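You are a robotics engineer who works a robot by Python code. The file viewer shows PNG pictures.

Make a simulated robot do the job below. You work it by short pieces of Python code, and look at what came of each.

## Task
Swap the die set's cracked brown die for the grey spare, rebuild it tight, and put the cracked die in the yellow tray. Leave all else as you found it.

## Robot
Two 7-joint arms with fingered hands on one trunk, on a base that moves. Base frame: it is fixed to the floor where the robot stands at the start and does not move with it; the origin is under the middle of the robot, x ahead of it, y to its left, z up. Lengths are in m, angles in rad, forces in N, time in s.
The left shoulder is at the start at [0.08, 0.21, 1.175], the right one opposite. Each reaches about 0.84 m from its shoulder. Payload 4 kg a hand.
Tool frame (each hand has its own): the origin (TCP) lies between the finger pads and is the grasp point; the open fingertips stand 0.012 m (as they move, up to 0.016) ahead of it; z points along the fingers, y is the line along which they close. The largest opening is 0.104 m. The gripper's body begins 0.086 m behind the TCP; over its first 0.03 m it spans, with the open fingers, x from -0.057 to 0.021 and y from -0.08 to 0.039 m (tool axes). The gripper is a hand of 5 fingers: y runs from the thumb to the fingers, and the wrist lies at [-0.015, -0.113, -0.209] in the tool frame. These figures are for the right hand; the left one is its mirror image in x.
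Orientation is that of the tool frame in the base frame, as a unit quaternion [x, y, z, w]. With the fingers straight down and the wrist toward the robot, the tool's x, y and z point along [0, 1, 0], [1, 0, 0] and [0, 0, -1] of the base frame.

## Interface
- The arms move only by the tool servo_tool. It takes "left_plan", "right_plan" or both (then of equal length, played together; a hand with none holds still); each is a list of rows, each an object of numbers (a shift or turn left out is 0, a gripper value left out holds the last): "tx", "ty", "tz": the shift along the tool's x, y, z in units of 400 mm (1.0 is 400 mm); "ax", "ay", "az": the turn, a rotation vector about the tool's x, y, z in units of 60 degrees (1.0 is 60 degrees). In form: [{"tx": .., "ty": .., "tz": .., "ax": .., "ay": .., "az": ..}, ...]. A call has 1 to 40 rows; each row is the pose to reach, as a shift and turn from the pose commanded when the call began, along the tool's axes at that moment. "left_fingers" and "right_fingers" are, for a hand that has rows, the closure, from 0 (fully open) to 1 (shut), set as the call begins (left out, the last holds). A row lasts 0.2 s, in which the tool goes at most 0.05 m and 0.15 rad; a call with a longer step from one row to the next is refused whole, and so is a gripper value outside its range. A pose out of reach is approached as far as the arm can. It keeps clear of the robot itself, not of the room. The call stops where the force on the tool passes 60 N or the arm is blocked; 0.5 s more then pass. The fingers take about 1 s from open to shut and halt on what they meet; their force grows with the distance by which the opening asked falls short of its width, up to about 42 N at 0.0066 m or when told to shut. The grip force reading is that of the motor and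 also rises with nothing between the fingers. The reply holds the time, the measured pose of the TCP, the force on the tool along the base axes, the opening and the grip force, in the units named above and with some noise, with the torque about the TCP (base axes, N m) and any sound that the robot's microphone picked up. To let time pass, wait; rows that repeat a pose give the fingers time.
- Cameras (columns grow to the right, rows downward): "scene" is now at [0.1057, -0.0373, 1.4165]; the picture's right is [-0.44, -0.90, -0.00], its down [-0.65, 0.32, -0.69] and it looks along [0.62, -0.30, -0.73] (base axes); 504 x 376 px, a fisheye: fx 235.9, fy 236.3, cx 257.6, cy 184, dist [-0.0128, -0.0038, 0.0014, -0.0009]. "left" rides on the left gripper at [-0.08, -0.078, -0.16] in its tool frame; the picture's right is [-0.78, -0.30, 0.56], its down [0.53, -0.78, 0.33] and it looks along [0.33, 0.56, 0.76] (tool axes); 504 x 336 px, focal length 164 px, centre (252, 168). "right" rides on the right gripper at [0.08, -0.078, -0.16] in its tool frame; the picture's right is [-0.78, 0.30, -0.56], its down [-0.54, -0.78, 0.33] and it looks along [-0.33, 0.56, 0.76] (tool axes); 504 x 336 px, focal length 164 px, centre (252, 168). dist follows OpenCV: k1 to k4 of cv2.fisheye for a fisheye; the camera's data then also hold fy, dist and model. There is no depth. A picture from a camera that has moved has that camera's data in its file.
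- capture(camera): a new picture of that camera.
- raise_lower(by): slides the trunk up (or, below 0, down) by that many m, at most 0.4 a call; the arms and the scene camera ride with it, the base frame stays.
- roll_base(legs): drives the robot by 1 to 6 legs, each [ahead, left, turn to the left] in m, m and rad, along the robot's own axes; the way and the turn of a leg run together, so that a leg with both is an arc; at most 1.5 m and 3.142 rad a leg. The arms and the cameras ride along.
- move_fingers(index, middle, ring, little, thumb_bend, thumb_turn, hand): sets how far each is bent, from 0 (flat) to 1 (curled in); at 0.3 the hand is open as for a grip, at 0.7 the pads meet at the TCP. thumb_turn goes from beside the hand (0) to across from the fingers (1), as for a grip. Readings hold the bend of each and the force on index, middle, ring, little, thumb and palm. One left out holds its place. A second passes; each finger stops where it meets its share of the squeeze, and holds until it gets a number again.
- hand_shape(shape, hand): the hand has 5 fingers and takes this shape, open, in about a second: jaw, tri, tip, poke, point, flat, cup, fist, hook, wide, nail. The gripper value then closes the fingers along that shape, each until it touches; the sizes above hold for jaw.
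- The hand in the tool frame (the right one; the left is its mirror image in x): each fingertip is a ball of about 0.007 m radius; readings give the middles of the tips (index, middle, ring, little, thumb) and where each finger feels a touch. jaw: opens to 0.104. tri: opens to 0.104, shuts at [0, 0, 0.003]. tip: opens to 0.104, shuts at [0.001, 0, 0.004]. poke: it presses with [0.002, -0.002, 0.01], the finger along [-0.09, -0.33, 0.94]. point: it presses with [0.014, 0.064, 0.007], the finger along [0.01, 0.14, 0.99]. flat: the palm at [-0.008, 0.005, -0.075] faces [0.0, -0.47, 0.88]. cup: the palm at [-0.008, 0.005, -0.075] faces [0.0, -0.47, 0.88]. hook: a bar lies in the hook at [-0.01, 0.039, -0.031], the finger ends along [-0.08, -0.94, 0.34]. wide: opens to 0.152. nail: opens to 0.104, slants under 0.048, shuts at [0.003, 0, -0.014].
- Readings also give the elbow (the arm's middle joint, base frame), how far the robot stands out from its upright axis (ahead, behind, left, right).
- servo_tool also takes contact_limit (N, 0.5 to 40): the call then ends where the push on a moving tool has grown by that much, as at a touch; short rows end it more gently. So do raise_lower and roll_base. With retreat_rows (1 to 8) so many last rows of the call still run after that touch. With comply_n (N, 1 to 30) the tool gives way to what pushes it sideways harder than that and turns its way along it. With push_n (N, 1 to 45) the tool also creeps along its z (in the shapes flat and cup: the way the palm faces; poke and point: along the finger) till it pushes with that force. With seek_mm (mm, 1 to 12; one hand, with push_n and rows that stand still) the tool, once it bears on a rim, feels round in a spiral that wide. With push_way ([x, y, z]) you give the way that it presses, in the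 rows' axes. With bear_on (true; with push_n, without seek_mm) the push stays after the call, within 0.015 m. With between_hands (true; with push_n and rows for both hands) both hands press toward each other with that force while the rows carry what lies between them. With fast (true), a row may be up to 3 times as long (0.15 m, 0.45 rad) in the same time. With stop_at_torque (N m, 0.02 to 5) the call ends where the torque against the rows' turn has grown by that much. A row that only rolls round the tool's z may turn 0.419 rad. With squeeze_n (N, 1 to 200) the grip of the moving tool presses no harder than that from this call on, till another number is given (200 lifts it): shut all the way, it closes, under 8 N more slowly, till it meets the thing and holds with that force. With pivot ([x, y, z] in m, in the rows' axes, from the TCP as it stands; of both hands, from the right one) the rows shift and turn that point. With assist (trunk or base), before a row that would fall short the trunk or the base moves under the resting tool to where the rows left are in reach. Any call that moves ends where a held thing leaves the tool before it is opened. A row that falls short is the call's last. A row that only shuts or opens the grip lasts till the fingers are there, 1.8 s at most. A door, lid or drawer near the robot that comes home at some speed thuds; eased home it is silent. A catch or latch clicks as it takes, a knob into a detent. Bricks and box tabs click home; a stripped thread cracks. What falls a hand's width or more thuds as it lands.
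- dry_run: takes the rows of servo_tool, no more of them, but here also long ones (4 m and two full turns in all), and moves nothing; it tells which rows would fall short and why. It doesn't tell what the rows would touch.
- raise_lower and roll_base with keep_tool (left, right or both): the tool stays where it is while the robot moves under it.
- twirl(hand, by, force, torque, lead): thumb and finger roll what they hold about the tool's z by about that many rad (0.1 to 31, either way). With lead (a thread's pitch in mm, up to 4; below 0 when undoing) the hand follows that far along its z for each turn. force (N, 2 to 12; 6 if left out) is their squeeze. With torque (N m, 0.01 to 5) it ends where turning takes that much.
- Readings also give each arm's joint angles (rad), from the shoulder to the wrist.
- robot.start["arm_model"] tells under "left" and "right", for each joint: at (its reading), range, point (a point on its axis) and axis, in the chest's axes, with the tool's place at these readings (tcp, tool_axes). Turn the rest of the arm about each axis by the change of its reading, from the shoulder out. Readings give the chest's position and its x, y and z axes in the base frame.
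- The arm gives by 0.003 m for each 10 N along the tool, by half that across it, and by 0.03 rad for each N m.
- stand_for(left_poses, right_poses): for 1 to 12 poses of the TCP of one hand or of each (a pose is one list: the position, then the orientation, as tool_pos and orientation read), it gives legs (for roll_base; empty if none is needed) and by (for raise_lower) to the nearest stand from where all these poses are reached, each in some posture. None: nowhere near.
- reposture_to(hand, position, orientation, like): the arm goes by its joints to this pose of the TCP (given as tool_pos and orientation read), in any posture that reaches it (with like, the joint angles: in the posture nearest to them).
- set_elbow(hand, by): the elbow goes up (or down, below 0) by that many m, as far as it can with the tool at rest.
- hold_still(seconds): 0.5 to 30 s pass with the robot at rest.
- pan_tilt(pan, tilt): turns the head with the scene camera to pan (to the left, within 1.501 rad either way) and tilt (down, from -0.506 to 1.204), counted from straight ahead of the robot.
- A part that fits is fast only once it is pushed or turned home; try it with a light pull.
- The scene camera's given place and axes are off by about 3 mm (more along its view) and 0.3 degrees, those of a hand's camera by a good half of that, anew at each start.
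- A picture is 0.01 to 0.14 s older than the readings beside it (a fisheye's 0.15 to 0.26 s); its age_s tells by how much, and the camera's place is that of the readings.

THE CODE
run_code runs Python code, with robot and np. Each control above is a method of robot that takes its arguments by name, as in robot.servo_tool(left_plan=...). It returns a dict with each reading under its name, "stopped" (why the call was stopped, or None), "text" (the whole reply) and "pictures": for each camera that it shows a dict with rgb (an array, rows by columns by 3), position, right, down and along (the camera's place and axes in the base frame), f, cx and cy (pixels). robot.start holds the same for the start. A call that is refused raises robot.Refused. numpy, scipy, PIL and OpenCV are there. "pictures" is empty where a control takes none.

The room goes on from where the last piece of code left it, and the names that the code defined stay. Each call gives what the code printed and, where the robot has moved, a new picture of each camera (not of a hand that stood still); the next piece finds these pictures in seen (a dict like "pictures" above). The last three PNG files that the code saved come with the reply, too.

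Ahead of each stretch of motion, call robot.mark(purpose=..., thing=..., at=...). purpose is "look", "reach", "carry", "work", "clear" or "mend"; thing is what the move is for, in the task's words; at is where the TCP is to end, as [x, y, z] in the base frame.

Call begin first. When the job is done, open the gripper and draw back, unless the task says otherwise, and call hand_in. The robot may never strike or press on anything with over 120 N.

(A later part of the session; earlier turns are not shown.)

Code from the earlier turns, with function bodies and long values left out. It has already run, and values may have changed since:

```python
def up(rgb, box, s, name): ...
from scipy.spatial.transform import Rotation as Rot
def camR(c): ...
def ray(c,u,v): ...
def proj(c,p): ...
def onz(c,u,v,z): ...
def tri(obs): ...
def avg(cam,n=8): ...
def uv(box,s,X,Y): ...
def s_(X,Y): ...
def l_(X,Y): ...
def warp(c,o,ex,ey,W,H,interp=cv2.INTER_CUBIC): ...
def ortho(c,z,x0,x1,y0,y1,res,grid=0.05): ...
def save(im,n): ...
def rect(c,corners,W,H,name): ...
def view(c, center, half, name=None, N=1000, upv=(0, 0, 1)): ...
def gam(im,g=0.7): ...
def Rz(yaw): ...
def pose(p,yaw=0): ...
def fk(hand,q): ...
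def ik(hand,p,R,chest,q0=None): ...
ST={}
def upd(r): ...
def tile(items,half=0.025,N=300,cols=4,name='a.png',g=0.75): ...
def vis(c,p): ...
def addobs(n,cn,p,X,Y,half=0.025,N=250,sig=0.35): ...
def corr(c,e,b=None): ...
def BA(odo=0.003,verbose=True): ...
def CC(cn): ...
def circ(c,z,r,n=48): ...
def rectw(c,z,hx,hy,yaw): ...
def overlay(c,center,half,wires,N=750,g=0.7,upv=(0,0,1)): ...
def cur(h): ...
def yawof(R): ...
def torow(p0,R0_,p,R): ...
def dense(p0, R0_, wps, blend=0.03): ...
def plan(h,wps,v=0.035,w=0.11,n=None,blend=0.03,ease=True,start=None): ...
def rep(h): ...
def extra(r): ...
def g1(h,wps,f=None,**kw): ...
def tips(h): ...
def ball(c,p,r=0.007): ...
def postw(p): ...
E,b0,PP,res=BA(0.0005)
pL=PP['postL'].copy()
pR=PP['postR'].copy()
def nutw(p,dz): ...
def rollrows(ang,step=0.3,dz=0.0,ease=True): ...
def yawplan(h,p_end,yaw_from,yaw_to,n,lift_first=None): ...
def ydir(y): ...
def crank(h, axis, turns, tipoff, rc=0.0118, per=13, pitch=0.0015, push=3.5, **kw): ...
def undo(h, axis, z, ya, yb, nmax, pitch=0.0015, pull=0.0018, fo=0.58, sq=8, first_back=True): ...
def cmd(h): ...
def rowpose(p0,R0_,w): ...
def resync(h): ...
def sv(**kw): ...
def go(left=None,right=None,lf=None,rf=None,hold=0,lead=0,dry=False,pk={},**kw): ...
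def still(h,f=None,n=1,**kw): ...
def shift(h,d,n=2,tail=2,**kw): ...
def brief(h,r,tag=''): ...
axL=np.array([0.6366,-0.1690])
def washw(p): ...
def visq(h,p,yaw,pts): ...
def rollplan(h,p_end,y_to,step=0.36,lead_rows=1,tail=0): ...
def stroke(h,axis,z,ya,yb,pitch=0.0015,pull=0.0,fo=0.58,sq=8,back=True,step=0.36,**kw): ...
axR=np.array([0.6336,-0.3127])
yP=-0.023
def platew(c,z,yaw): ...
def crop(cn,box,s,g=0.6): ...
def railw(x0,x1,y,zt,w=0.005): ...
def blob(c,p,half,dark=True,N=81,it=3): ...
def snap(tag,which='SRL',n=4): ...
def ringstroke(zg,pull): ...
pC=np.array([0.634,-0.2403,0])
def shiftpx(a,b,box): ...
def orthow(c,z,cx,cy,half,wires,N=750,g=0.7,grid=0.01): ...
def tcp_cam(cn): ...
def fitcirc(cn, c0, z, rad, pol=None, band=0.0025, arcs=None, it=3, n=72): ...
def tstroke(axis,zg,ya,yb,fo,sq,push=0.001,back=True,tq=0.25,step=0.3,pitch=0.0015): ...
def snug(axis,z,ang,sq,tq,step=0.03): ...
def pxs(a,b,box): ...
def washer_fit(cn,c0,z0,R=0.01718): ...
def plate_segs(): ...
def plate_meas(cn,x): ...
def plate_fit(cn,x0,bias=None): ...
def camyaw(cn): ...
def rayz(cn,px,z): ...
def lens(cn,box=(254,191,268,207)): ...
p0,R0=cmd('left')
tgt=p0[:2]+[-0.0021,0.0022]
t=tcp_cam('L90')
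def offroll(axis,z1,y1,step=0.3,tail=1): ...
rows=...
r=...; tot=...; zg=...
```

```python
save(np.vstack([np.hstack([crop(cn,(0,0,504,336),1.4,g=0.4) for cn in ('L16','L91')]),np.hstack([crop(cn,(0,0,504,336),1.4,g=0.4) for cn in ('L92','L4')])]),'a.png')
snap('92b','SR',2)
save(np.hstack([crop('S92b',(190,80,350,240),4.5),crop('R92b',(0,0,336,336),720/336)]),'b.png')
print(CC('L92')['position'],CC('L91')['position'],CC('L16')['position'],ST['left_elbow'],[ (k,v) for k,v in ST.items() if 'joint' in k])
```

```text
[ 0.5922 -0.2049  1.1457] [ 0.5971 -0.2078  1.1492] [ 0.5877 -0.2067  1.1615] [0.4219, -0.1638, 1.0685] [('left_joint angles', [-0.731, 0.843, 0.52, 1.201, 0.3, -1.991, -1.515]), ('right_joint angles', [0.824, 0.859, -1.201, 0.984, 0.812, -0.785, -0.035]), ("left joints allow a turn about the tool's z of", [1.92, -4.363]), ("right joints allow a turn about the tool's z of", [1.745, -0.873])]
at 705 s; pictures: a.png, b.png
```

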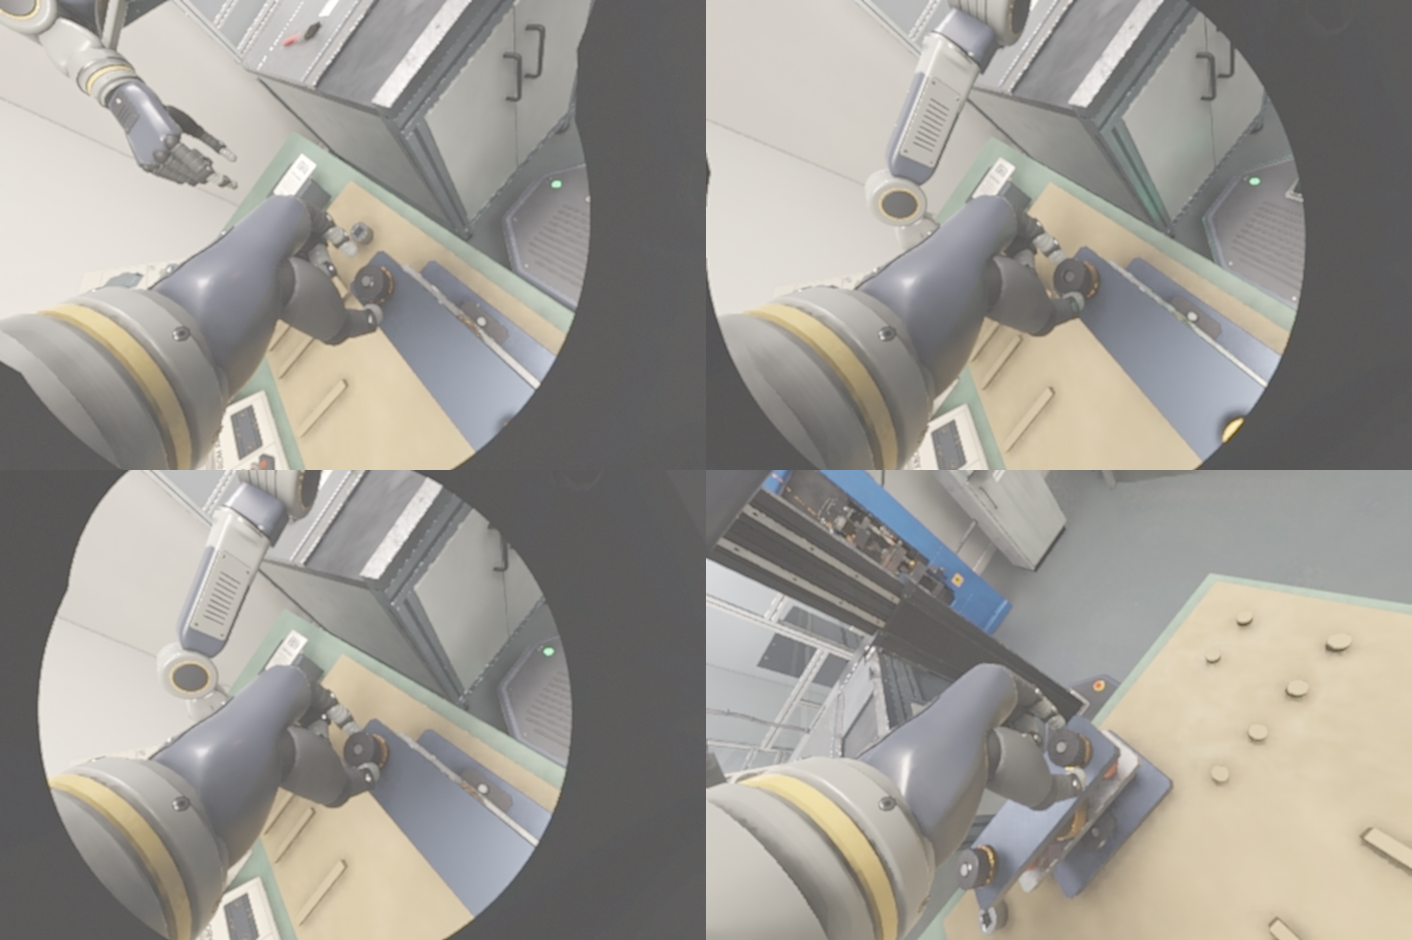

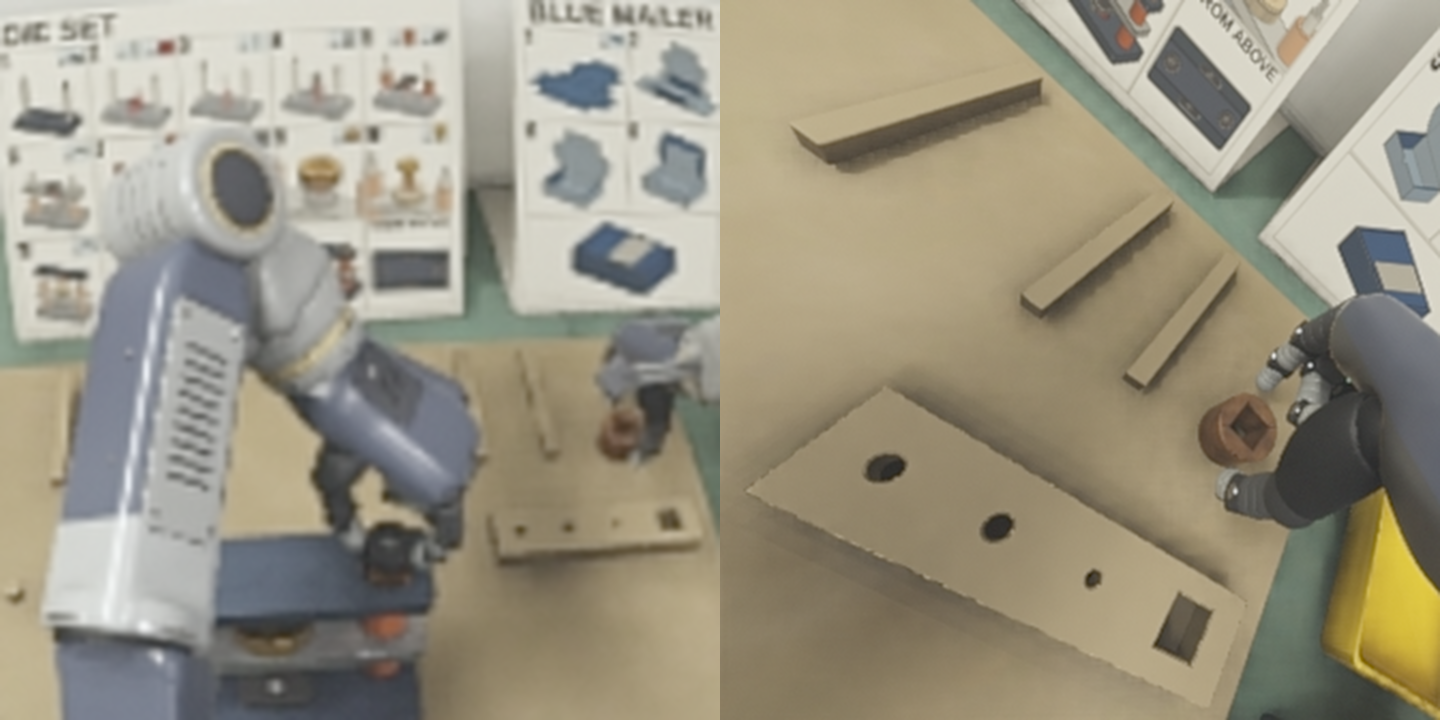

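```python
for i in range(7):
    r,zg,d=tstroke(axR,zg,1.0,-1.7,0.58,8,push=0.0002,tq=0.12,step=0.36); tot+=d
    print('   zg %.4f tot %.1f'%(zg,tot))
    if r['stopped'] or abs(ST['left_moment'][2])>0.1 or tot>27: break
snap('93','L',4)
save(np.hstack([crop(cn,(235,172,295,228),8,g=0.4) for cn in ('L92','L93','L16')]),'a.png')
```

```text
turn t 712.5 p [ 0.6334 -0.3127  0.9831] cmd [ 0.6336 -0.3127  0.9829] yaw -1.701 tilt [ 0.006 -0.004] F [-1.92, -0.97, 0.2] M [-0.05, 0.02, 0.03] w 0.0263 ff [7.7, 0.0, 0.0, 0.0, 7.0, 0.0] touch [[0.0002, 0.014, 0.0043], None, None, None, [-0.0015, -0.0161, 0.0029]] el [ 0.39 -0.17  1.05] 
   zg 0.9830 tot 13.9
turn t 719.5 p [ 0.6322 -0.3133  0.9815] cmd [ 0.6335 -0.3127  0.9821] yaw -1.701 tilt [-0.    -0.004] F [-2.15, -1.26, 0.35] M [-0.04, 0.03, 0.0] w 0.0249 ff [8.9, 0.1, 0.0, 0.1, 7.4, 0.0] touch [[0.0004, 0.0152, 0.0041], None, None, None, [0.0003, -0.016, 0.0028]] el [ 0.39 -0.17  1.05] 
   zg 0.9824 tot 16.6
turn t 726.8 p [ 0.6325 -0.3118  0.9813] cmd [ 0.6333 -0.3124  0.9814] yaw -1.699 tilt [-0.    -0.004] F [-1.56, -1.06, 1.04] M [-0.02, 0.03, 0.02] w 0.0277 ff [7.6, 0.0, 0.0, 0.0, 6.9, 0.1] touch [[-0.0007, 0.0167, 0.0034], None, None, None, [-0.0005, -0.0149, 0.0029]] el [ 0.39 -0.17  1.05] 
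   zg 0.9818 tot 19.3
turn t 733.8 p [ 0.6335 -0.3138  0.9804] cmd [ 0.6336 -0.3128  0.9808] yaw -1.705 tilt [ 0.004 -0.002] F [-1.22, -1.61, 2.01] M [-0.02, 0.04, 0.05] w 0.0256 ff [9.3, 0.1, 0.0, 0.1, 7.1, 0.0] touch [[0.0003, 0.0154, 0.0043], None, None, None, [-0.0009, -0.0155, 0.0028]] el [ 0.39 -0.17  1.05] 
   zg 0.9811 tot 22.0
turn t 741.2 p [ 0.6328 -0.3153  0.9802] cmd [ 0.6335 -0.313   0.9802] yaw -1.703 tilt [-0.    -0.006] F [-1.75, -2.23, 0.74] M [-0.02, 0.0, 0.06] w 0.0249 ff [9.5, 0.0, 0.1, 0.0, 7.1, 0.0] touch [[0.0, 0.0147, 0.004], None, None, None, [-0.0001, -0.0154, 0.0029]] el [ 0.39 -0.17  1.05] 
   zg 0.9805 tot 24.7
turn t 748.3 p [ 0.6339 -0.3112  0.9796] cmd [ 0.6336 -0.3119  0.9797] yaw -1.342 tilt [ 0.005 -0.006] F [2.3, -0.7, -0.5] M [0.01, 0.03, 0.07] w 0.0271 ff [8.4, 0.0, 0.0, 0.0, 6.3, 0.0] touch [[0.0004, 0.0161, 0.0038], None, None, None, [0.0014, -0.015, 0.0024]] el [ 0.36 -0.17  1.04] ['stopped in row 10 (left hand): the torque grew by the amount asked; the commanded pose is now the measured one']
   zg 0.9799 tot 27.1
at 748 s; pictures: scene, left, a.png
```

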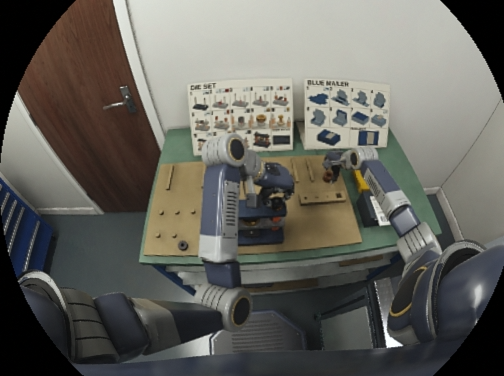

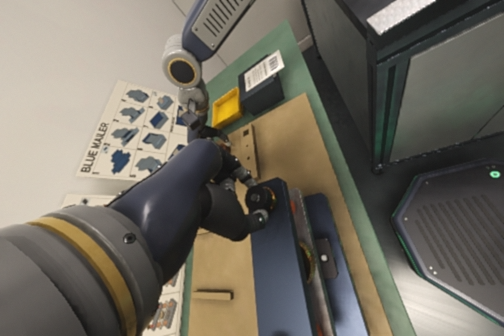

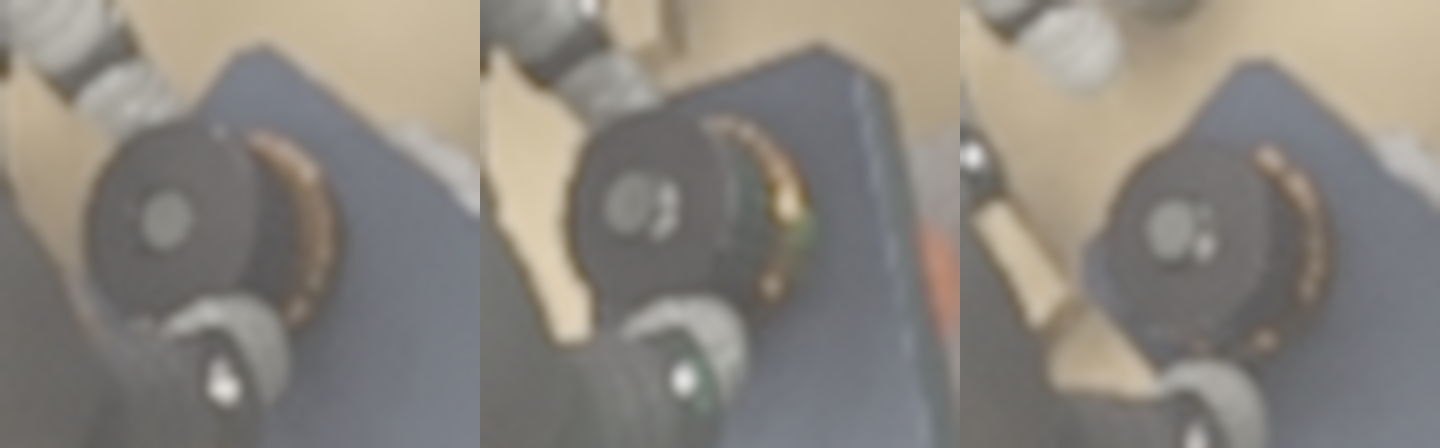

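```python
r=snug(axR,0.9796,0.42,22,0.35,step=0.03)
r=upd(robot.hold_still(seconds=0.5)) if False else r
print(r['text'][-400:])
```

```text
snug t 752.6 p [ 0.6351 -0.3136  0.9795] cmd [ 0.6342 -0.313   0.9796] yaw -1.757 tilt [-0.    -0.002] F [1.6, -0.2, 1.0] M [0.05, -0.03, 0.25] w 0.0235 ff [21.6, 0.0, 0.1, 0.0, 21.5, 0.0] touch [[0.0008, 0.0158, 0.0034], None, None, None, [-0.0036, -0.0144, 0.0032]] el [ 0.4  -0.17  1.06] 
turned 0.4175086904367329
0.035]
right_elbow: [0.4061, -0.6094, 1.0814]
left joints allow a turn about the tool's z of: [2.094, -4.189]
trunk travel left (down, up): [-0.655, 0.185]
robot x, y, heading: [0.1905, -0.2209, -0.004]
stands out: [0.681, 0.27, 0.299, 0.46]
chest position: [0.1953, -0.2264, 1.2804]
chest axes: [[1.0, -0.0015, -0.0031], [0.0015, 1.0, 0.0015], [0.0031, -0.0015, 1.0]]
head pan, tilt: [-0.082, 0.922]
at 753 s; pictures: scene, left
```

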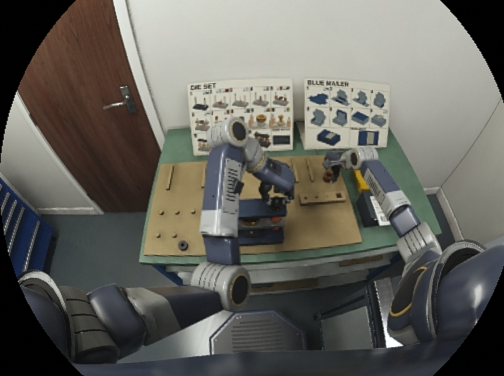

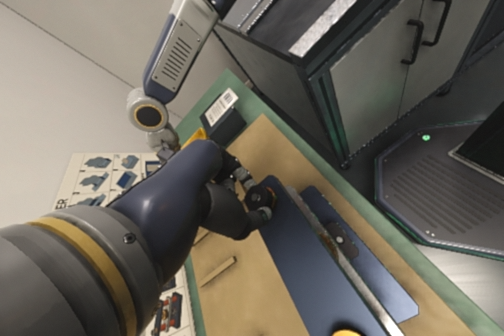

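```python
r=sv(left_plan=rollplan('left',np.r_[axR,0.9792],-0.7,step=0.3),left_fingers=0.6); brief('left',r,'back')
r=still('left',f=1.0,n=1,squeeze_n=26)
r=snug(axR,0.9792,0.7,26,0.38,step=0.035)
snap('94','L',4)
save(np.hstack([crop(cn,(235,172,295,228),8,g=0.4) for cn in ('L93','L94','L3')]),'a.png')
```

```text
back t 755.1 p [ 0.6333 -0.3132  0.9803] cmd [ 0.6335 -0.3129  0.9796] yaw -0.703 tilt [ 0.003 -0.005] F [-0.7, -0.3, -0.1] M [0.04, 0.01, -0.01] w 0.0417 ff [0.1, 0.1, 0.1, 0.0, 0.0, 0.0] touch None el [ 0.31 -0.16  1.02] 
left t 756.6 p [ 0.6329 -0.3142  0.9792] cmd [ 0.6333 -0.3133  0.9795] yaw -0.704 tilt [ 0.003 -0.003] F [0.13, 0.03, 0.22] M [0.02, 0.03, 0.01] w 0.0222 ff [24.7, 0.0, 0.0, 0.1, 24.7, 0.0] touch [[-0.0004, 0.0144, 0.0042], None, None, None, [0.0, -0.0157, 0.003]] el [ 0.31 -0.16  1.02] 
snug t 764.5 p [ 0.6403 -0.3216  0.9789] cmd [ 0.6382 -0.3185  0.9789] yaw -1.409 tilt [ 0.003 -0.008] F [14.0, -20.5, 0.1] M [0.03, 0.01, 0.07] w 0.014 ff [21.5, 0.0, 0.0, 0.0, 15.4, 0.1] touch [[-0.0017, 0.008, 0.0015], None, None, None, [0.0041, 0.0056, -0.0029]] el [ 0.37 -0.17  1.04] 
turned 0.7065356217183749
at 764 s; pictures: scene, left, a.png
```

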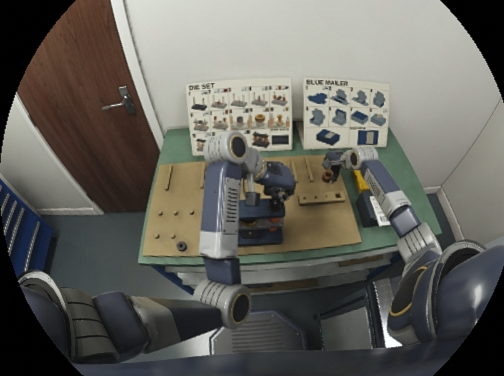

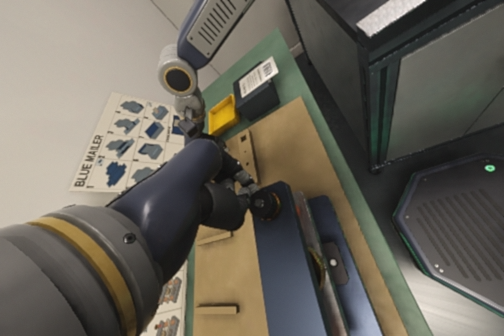

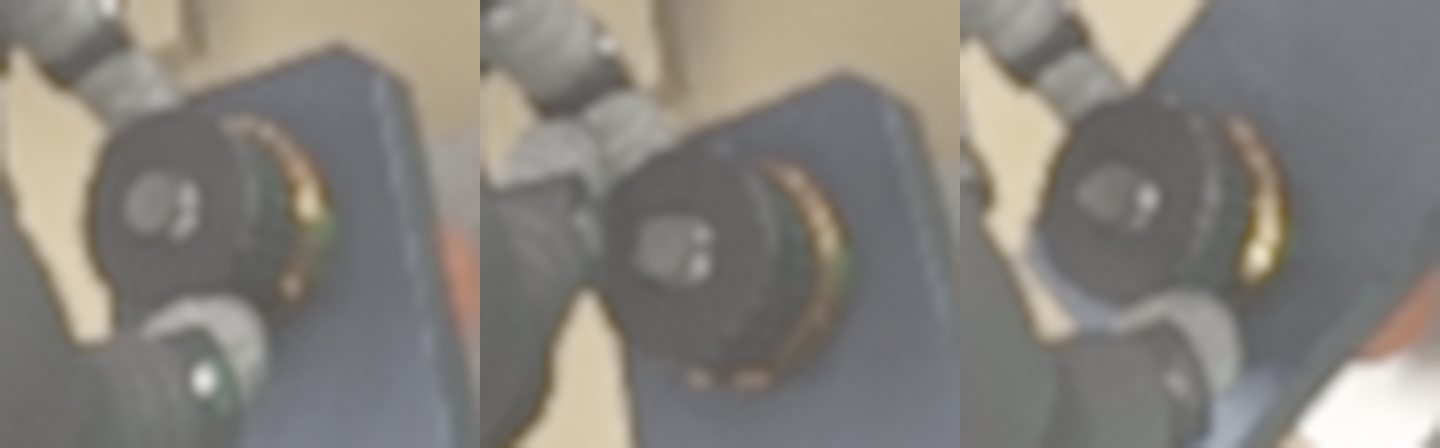

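```python
robot.mark(purpose='mend',thing='knurled nut of the right post',at=[0.6336,-0.3127,0.9795])
r=still('left',f=0.55,n=3)
snap('95','SL',4)
print(tcp_cam('L95'),fitcirc('L95',pR[:2],0.9854,0.0045,pol=-1,band=0.002))
save(np.hstack([overlay(CC(cn),np.r_[pR[:2],0.96],0.06,[circ(pR,0.9854,0.0045),circ(pR,0.9795,0.0155),circ(pR,0.9595,0.0172),rectw(pC,0.9595,0.0265,0.099,yP)],N=700,g=0.45) for cn in ('L93','L95')]),'a.png')
save(np.hstack([overlay(CC(cn),np.r_[pC[:2],0.88],0.13,[circ(pR,0.967,0.0172),circ(pL,0.967,0.0172),circ(PP['pinF'],0.8705,0.004)],N=700) for cn in ('S87','S95')]),'b.png')
```

```text
left t 769.3 p [ 0.638  -0.3223  0.9796] cmd [ 0.6379 -0.3188  0.9789] yaw -1.411 tilt [ 0.005 -0.014] F [9.08, -17.37, 1.64] M [0.02, -0.01, 0.02] w 0.045 ff [0.0, 0.0, 0.0, 0.0, 1.0, 0.0] touch [None, None, None, None, [-0.001, -0.0251, 0.0027]] el [ 0.37 -0.17  1.04] 
[ 0.6389 -0.324   0.9788] (array([ 0.6329, -0.3123]), np.float64(0.004003180191515703), np.float64(0.2555495279403928))
at 769 s; pictures: scene, left, a.png, b.png
```

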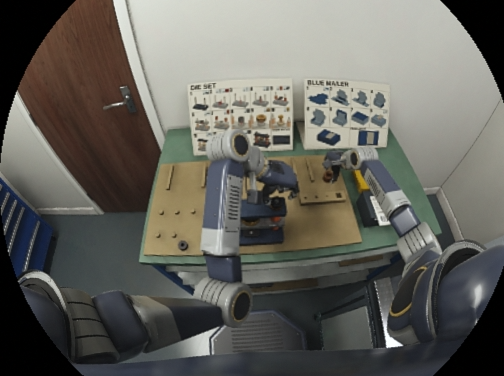

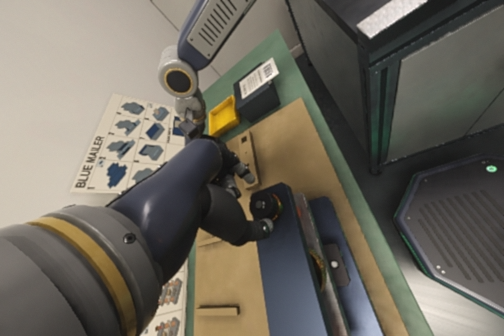

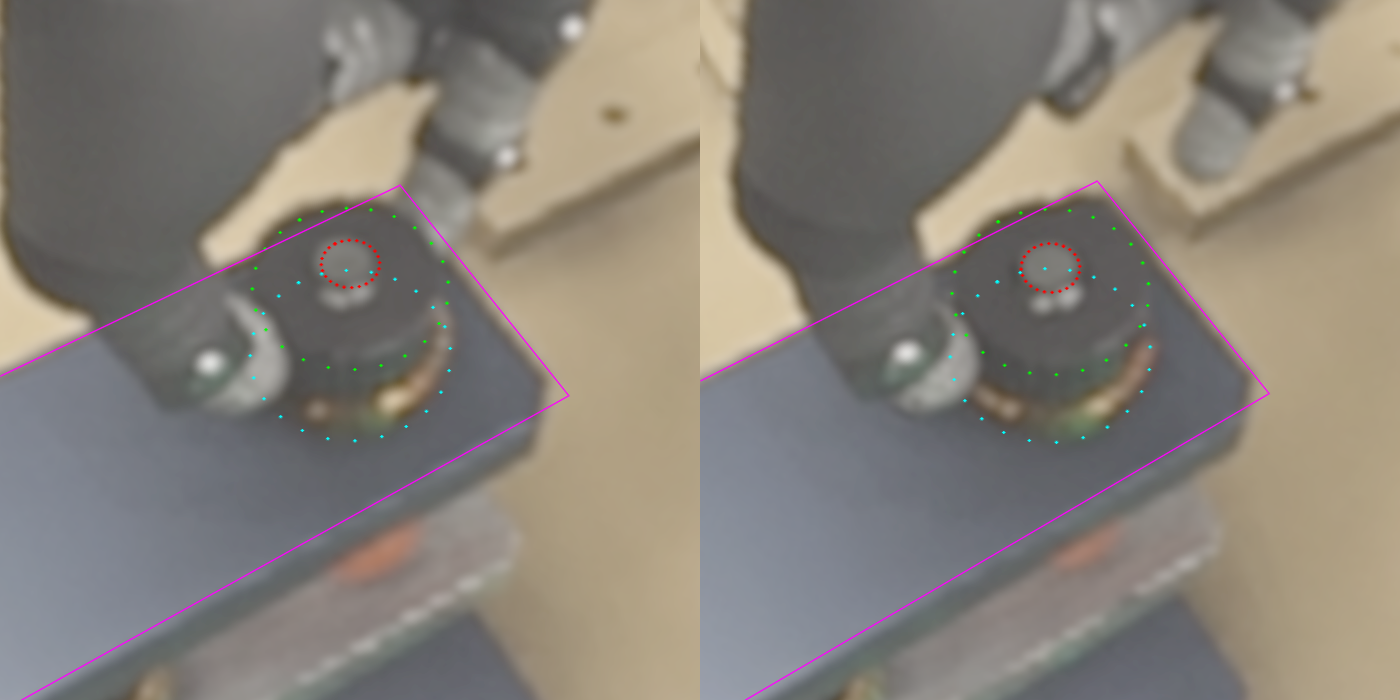

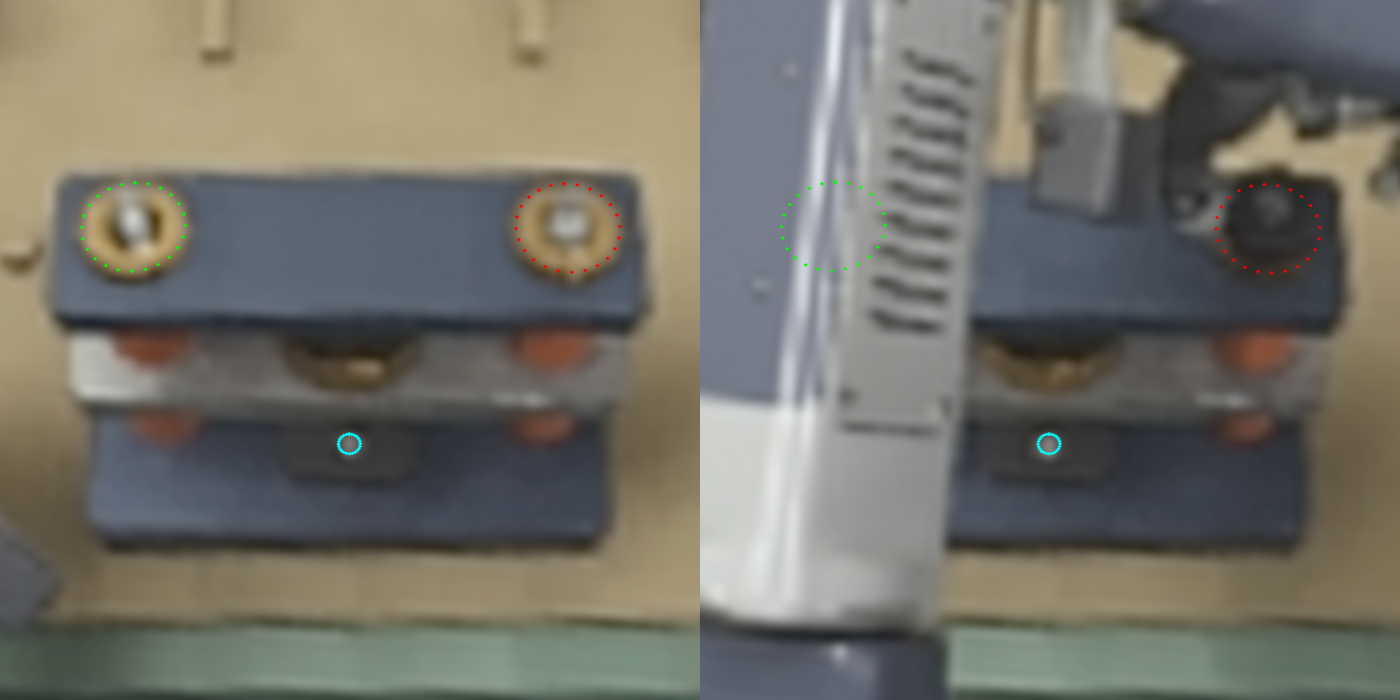

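```python
print(r['text'])
```

```text
time_s: 769.3
left_tool_pos: [0.638, -0.3223, 0.9796]
left_orientation: [0.997, 0.08, 0.002, 0.007]
left_force: [-0.6, 0.4, -0.3]
left_mean force: [9.08, -17.37, 1.64]
left_moment: [0.02, -0.01, 0.02]
left_gripper_width: 0.045
left_grasp_force: 0.1
left_shape: tip
left_bend: [0.51, 0.93, 0.95, 0.96, 0.52, 1.0]
left_finger forces: [0.0, 0.0, 0.0, 0.0, 1.0, 0.0]
left_fingertips: [[0.0004, 0.0296, 0.0039], [0.0093, -0.0038, -0.0469], [0.0253, -0.0063, -0.0551], [0.0374, -0.0084, -0.0625], [0.0002, -0.0318, 0.0028]]
left_touch: [-, -, -, -, [-0.001, -0.0251, 0.0027]]
left_joint angles: [-0.937, 0.712, 0.689, 1.478, 0.152, -1.733, -1.056]
left_elbow: [0.3704, -0.1699, 1.0434]
right_tool_pos: [0.819, -0.5481, 0.841]
right_orientation: [0.671, 0.742, 0.001, 0.002]
right_force: [-0.4, -1.0, -0.5]
right_mean force: [0.13, -0.02, -0.06]
right_moment: [0.0, -0.01, 0.0]
right_gripper_width: 0.0495
right_grasp_force: 0.1
right_shape: tip
right_bend: [0.51, 0.93, 0.95, 0.97, 0.52, 1.0]
right_finger forces: [0.0, 0.1, 0.0, 0.0, 0.0, 0.0]
right_fingertips: [[0.0, 0.0303, 0.0042], [-0.009, -0.0037, -0.0467], [-0.0254, -0.0067, -0.0547], [-0.0362, -0.0089, -0.0618], [0.0002, -0.0327, 0.0035]]
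right_joint angles: [0.824, 0.859, -1.201, 0.983, 0.813, -0.787, -0.037]
right_elbow: [0.4074, -0.6129, 1.0779]
left joints allow a turn about the tool's z of: [1.92, -3.491]
trunk travel left (down, up): [-0.655, 0.185]
robot x, y, heading: [0.1905, -0.221, -0.004]
stands out: [0.681, 0.27, 0.3, 0.46]
chest position: [0.1948, -0.227, 1.2797]
chest axes: [[1.0, -0.0015, -0.0027], [0.0015, 1.0, 0.0013], [0.0026, -0.0013, 1.0]]
head pan, tilt: [-0.082, 0.922]
at 769 s; pictures: none, as the robot has not moved
```

```python
resync('left')
robot.mark(purpose='reach',thing='knurled nut of the left post',at=[0.590,-0.015,0.8255])
r=upd(robot.hand_shape(shape='tri',hand='left'))
p0,R0=cmd('left')
r=g1('left',[(np.r_[p0[:2],1.025],-1.35),(np.array([0.60,-0.06,1.025]),-0.45),(np.array([0.590,-0.015,0.93]),-0.3),(np.array([0.590,-0.015,0.85]),-0.3)],f=0.55,lead=0,pk=dict(v=0.038,blend=0.03))
snap('96','SL',4)
t=tcp_cam('L96'); print(t,blob(CC('L96'),np.r_[0.589,-0.015,0.826],0.009)[0], fitcirc('L96',(0.589,-0.015),0.826,0.0155,band=0.003,pol=1,arcs=[(-20,150)]))
print(tips('left'))
save(np.hstack([overlay(CC('L96'),(0.589,-0.015,0.826),0.05,[circ((0.589,-0.015),0.826,0.0155),circ((0.589,-0.015),0.814,0.0155)],N=700,g=0.45),overlay(CC('S96'),np.r_[pC[:2],0.88],0.13,[circ(pR,0.967,0.0172),circ(pL,0.967,0.0172),circ(PP['pinF'],0.8705,0.004)],N=700)]),'a.png')
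```

```text
left t 774.3 p [ 0.5827 -0.003   0.8536] cmd [ 0.5827 -0.003   0.8536] yaw -0.301 tilt [-0.008  0.011] F [0.6, 0.1, -0.2] M [0.03, 0.03, -0.03] w 0.0458 ff [0.0, 0.0, 0.1, 0.0, 0.0, 0.1] touch None el [0.19 0.08 1.01] 
[ 0.5832 -0.0013  0.8518] [ 0.5881 -0.0142  0.826 ] (array([ 0.5883, -0.0141]), np.float64(0.015697773838302113), np.float64(0.25862282343251186))
[[ 0.6099 -0.0197  0.8504]
 [ 0.6148 -0.0036  0.8489]
 [ 0.5846  0.0224  0.909 ]
 [ 0.5863  0.0345  0.9165]
 [ 0.5537  0.0061  0.8517]]
at 774 s; pictures: scene, left, a.png
```

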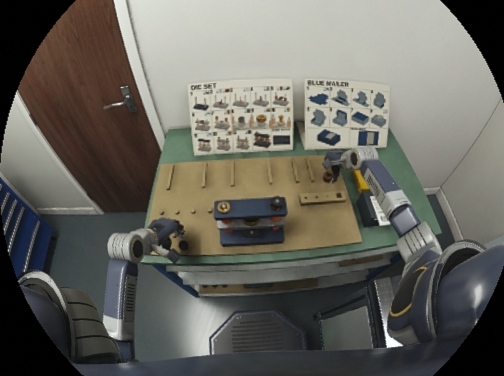

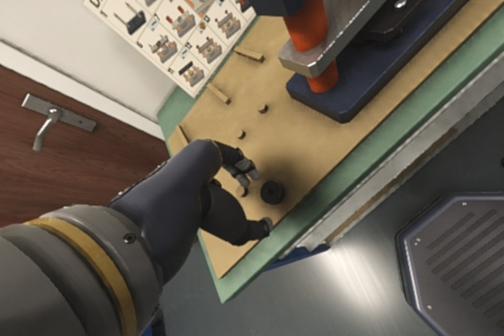

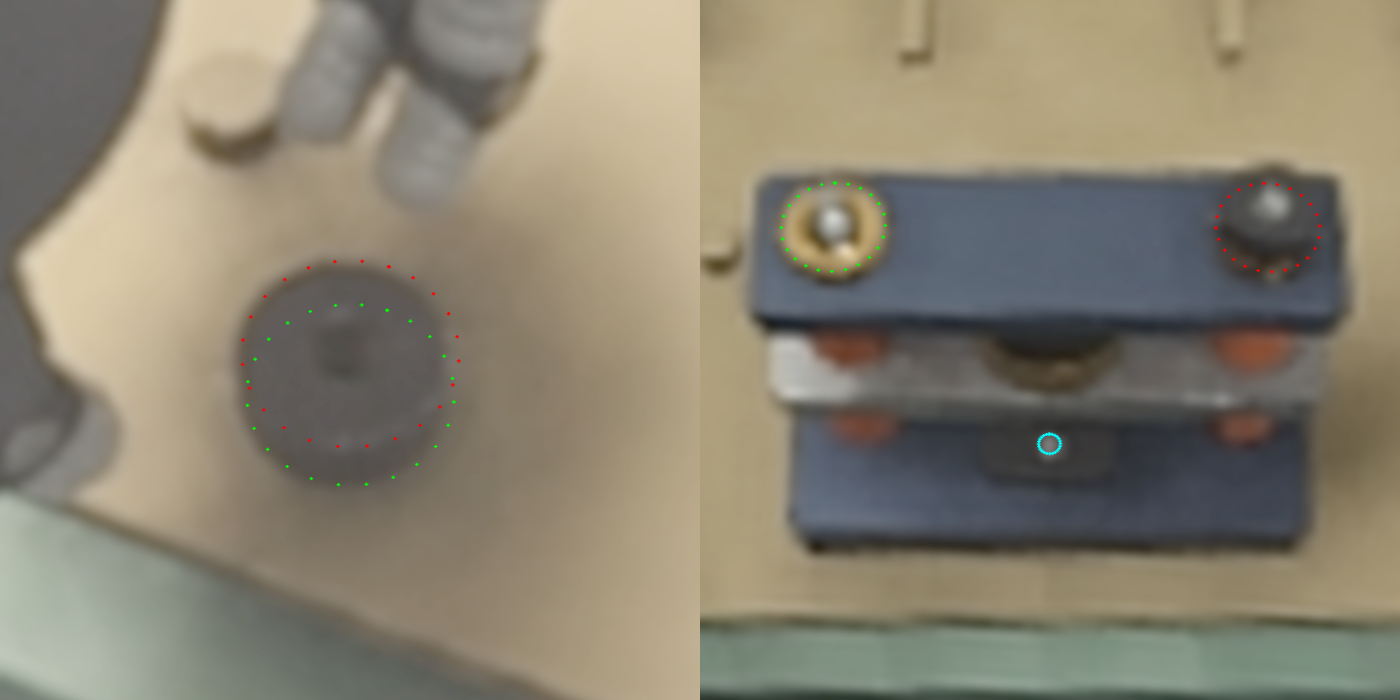

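```python
p0,R0=cmd('left'); tgt=p0[:2]+[0.0062,-0.012]
r=g1('left',[(np.r_[tgt,0.842],-0.3),(np.r_[tgt,0.8258],-0.3)],pk=dict(v=0.012,blend=0.006))
r=still('left',f=1.0,n=1,squeeze_n=9)
snap('97','L',4)
t=tcp_cam('L97'); print(t,fitcirc('L97',(0.589,-0.015),0.826,0.0155,band=0.003,pol=1,arcs=[(40,150),(-70,-20)]))
save(np.hstack([crop(cn,(235,172,295,228),8,g=0.4) for cn in ('L88','L97','L11')]),'a.png')
```

```text
left t 775.8 p [ 0.5895 -0.0151  0.8253] cmd [ 0.5892 -0.0151  0.8255] yaw -0.301 tilt [-0.004  0.002] F [-0.3, -0.2, -0.4] M [-0.02, -0.01, 0.0] w 0.0458 ff [0.0, 0.1, 0.0, 0.0, 0.0, 0.0] touch None el [0.19 0.08 1.  ] 
left t 777.5 p [ 0.5895 -0.0149  0.8251] cmd [ 0.5893 -0.015   0.8254] yaw -0.301 tilt [-0.004  0.002] F [0.32, -0.16, 0.0] M [-0.01, 0.01, 0.04] w 0.0244 ff [4.1, 2.9, 0.0, 0.0, 7.0, 0.0] touch [[-0.0073, 0.0132, 0.0047], [0.006, 0.0144, 0.0045], None, None, [-0.0014, -0.015, 0.0029]] el [0.19 0.08 1.  ] 
[ 0.5905 -0.0131  0.8249] (array([ 0.5891, -0.0135]), np.float64(0.015493724931086484), np.float64(0.1352550032848952))
at 778 s; pictures: scene, left, a.png
```

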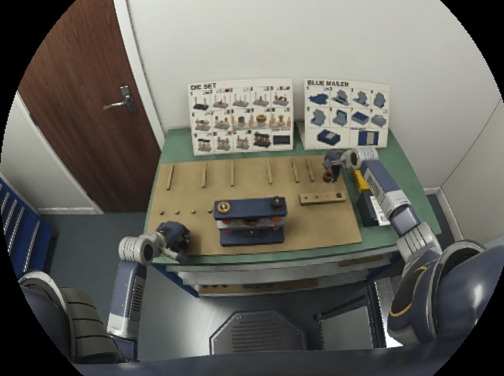

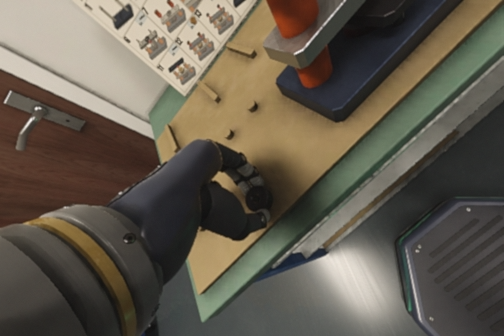

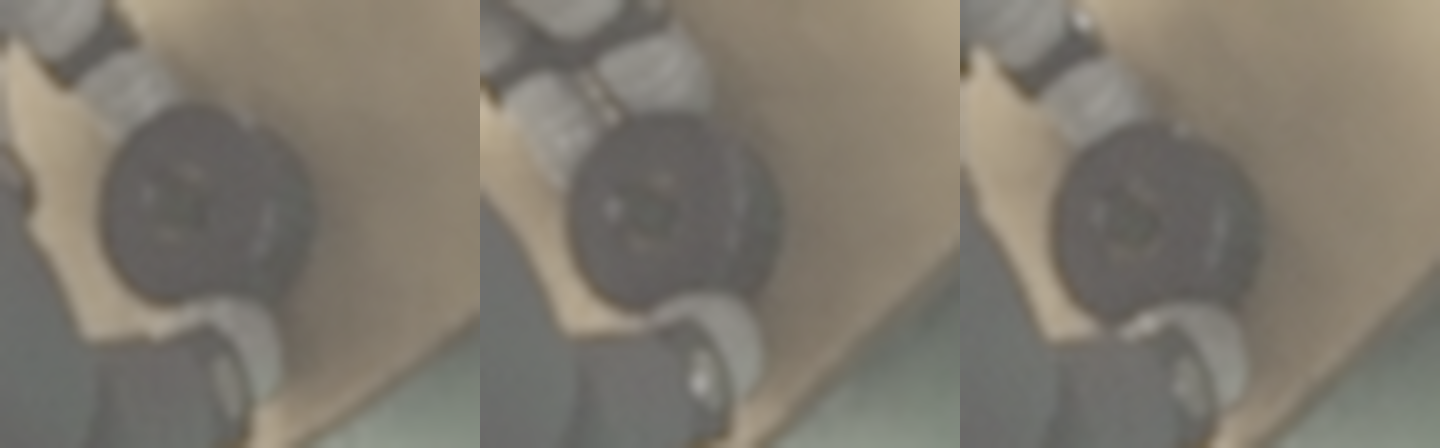

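```python
robot.mark(purpose='carry',thing='knurled nut of the left post',at=[0.6366,-0.169,0.986])
p0,R0=cmd('left')
r=g1('left',[(np.r_[p0[:2],0.87],-0.3),(np.array([0.597,-0.035,1.025]),0.25),(np.array([0.6366,-0.169,1.025]),0.9),(np.array([0.6366,-0.169,1.006]),0.9)],pk=dict(v=0.036,blend=0.03))
snap('98','L',4)
cn='L98'; t=tcp_cam(cn)
c,r_,e=fitcirc(cn,t[:2],t[2]+0.001,0.0155,pol=1,band=0.003,arcs=[(90,200)]); print(t,c,r_,e,c-t[:2])
print(fitcirc(cn,pL[:2],0.9675,0.0172,pol=-1,band=0.002,arcs=[(230,360)]))
save(np.hstack([crop(cn,(240,178,282,220),12,g=0.4) for cn in ('L97','L98','L10')]),'b.png')
ims=[]
for cn in ['L10','L98']:
    t=tcp_cam(cn)
    ims.append(overlay(CC(cn),np.r_[pL[:2],0.98],0.045,[circ(t,t[2]+0.001,0.0155),circ(t,t[2]+0.001,0.005),circ(pL,0.9675,0.0172),circ(pL,0.9854,0.0045),rectw(pC,0.9595,0.0265,0.099,yP)],N=750,g=0.4))
save(np.hstack(ims),'a.png')
```

```text
left t 781.2 p [ 0.6357 -0.169   1.0052] cmd [ 0.6363 -0.169   1.0057] yaw 0.905 tilt [0.003 0.001] F [-0.3, -0.1, 0.2] M [0.02, 0.01, -0.01] w 0.0227 ff [5.9, 3.7, 0.0, 0.0, 9.3, 0.0] touch [[-0.0079, 0.0153, 0.005], [0.0056, 0.0137, 0.0043], None, None, [-0.0015, -0.0149, 0.0031]] el [ 0.31 -0.2   1.04] 
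[ 0.6361 -0.1678  1.0054] [ 0.6373 -0.1698] 0.015556702932975959 0.273590887833965 [ 0.0012 -0.0021]
(array([ 0.6349, -0.1704]), np.float64(0.015840031437504582), np.float64(0.2334962620312491))
at 781 s; pictures: scene, left, b.png, a.png
```

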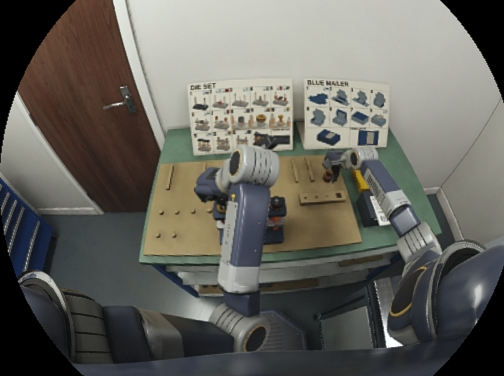

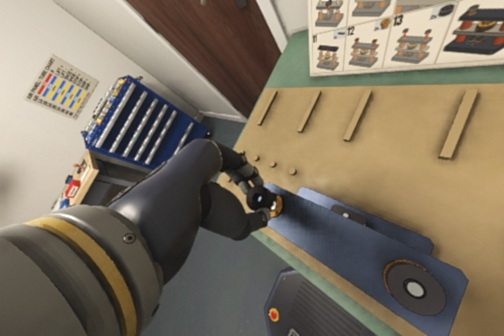

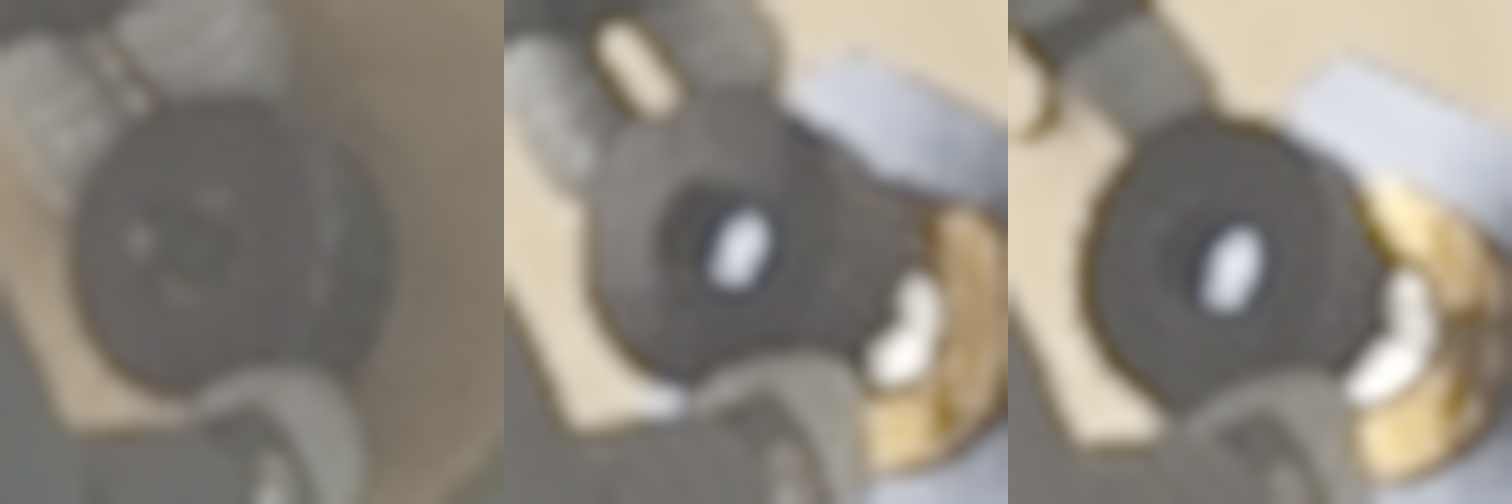

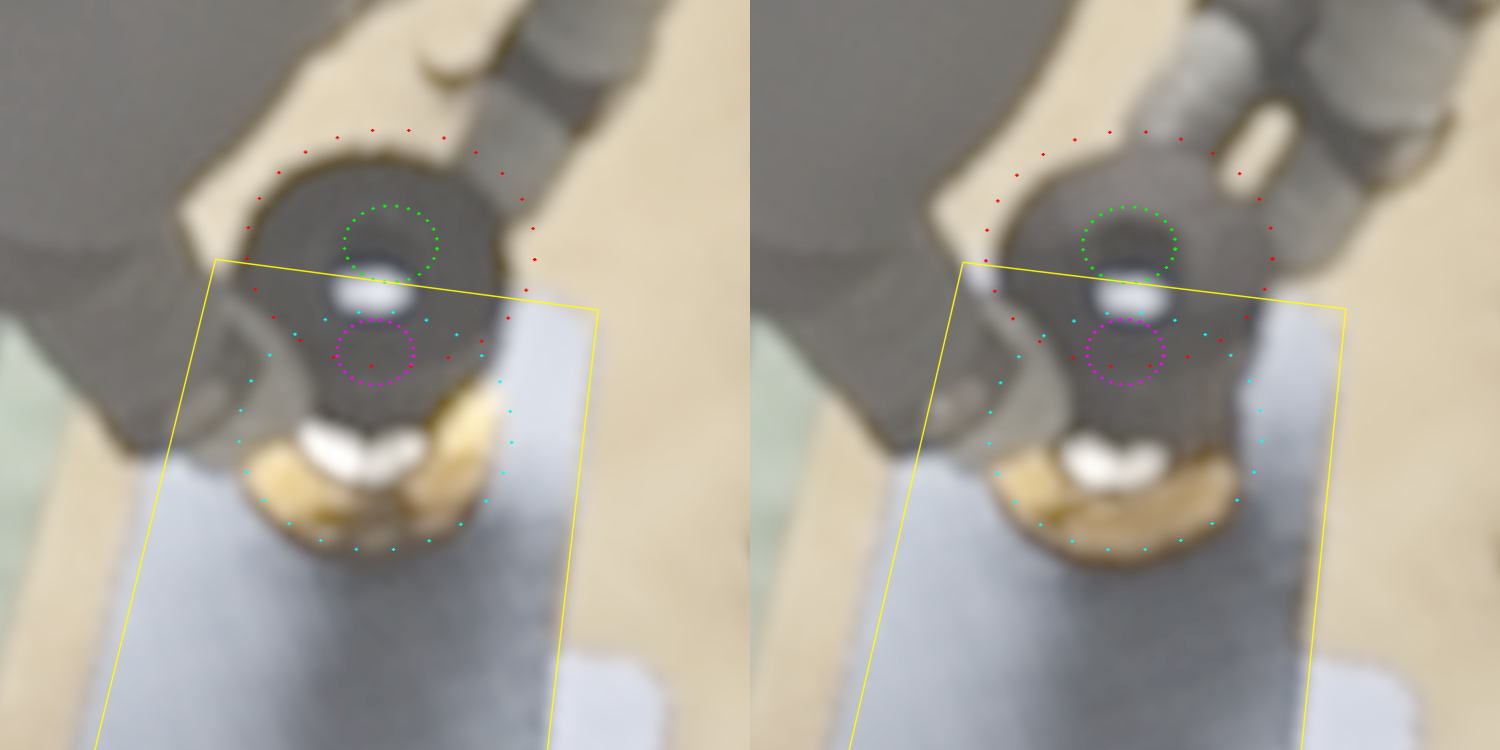

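```python
p0,R0=cmd('left'); tgt=p0[:2]+[-0.0011,0.0002]
r=g1('left',[(np.r_[tgt,1.001],0.9),(np.r_[tgt,0.984],0.9)],pk=dict(v=0.002,blend=0.002,ease=False),contact_limit=3.0)
snap('99','L',4)
t=tcp_cam('L99'); print(t)
save(np.hstack([crop(cn,(235,172,295,228),8,g=0.4) for cn in ('L98','L99','L9')]),'a.png')
```

```text
left t 783.9 p [ 0.6354 -0.1677  0.9871] cmd [ 0.6353 -0.1686  0.9872] yaw 0.903 tilt [0.003 0.001] F [-1.4, 1.3, -2.4] M [-0.05, 0.0, -0.01] w 0.0228 ff [5.7, 4.0, 0.1, 0.0, 8.9, 0.0] touch [[-0.0063, 0.0132, 0.0045], [0.006, 0.0134, 0.0037], None, None, [-0.0007, -0.0159, 0.0026]] el [ 0.3  -0.18  1.04] ["stopped in row 11 (left hand): the force on the tool changed by as much as was asked; the commanded pose now lies on the row's line, as far along as the tool got"]
[ 0.6363 -0.1671  0.9875]
at 784 s; pictures: scene, left, a.png
```

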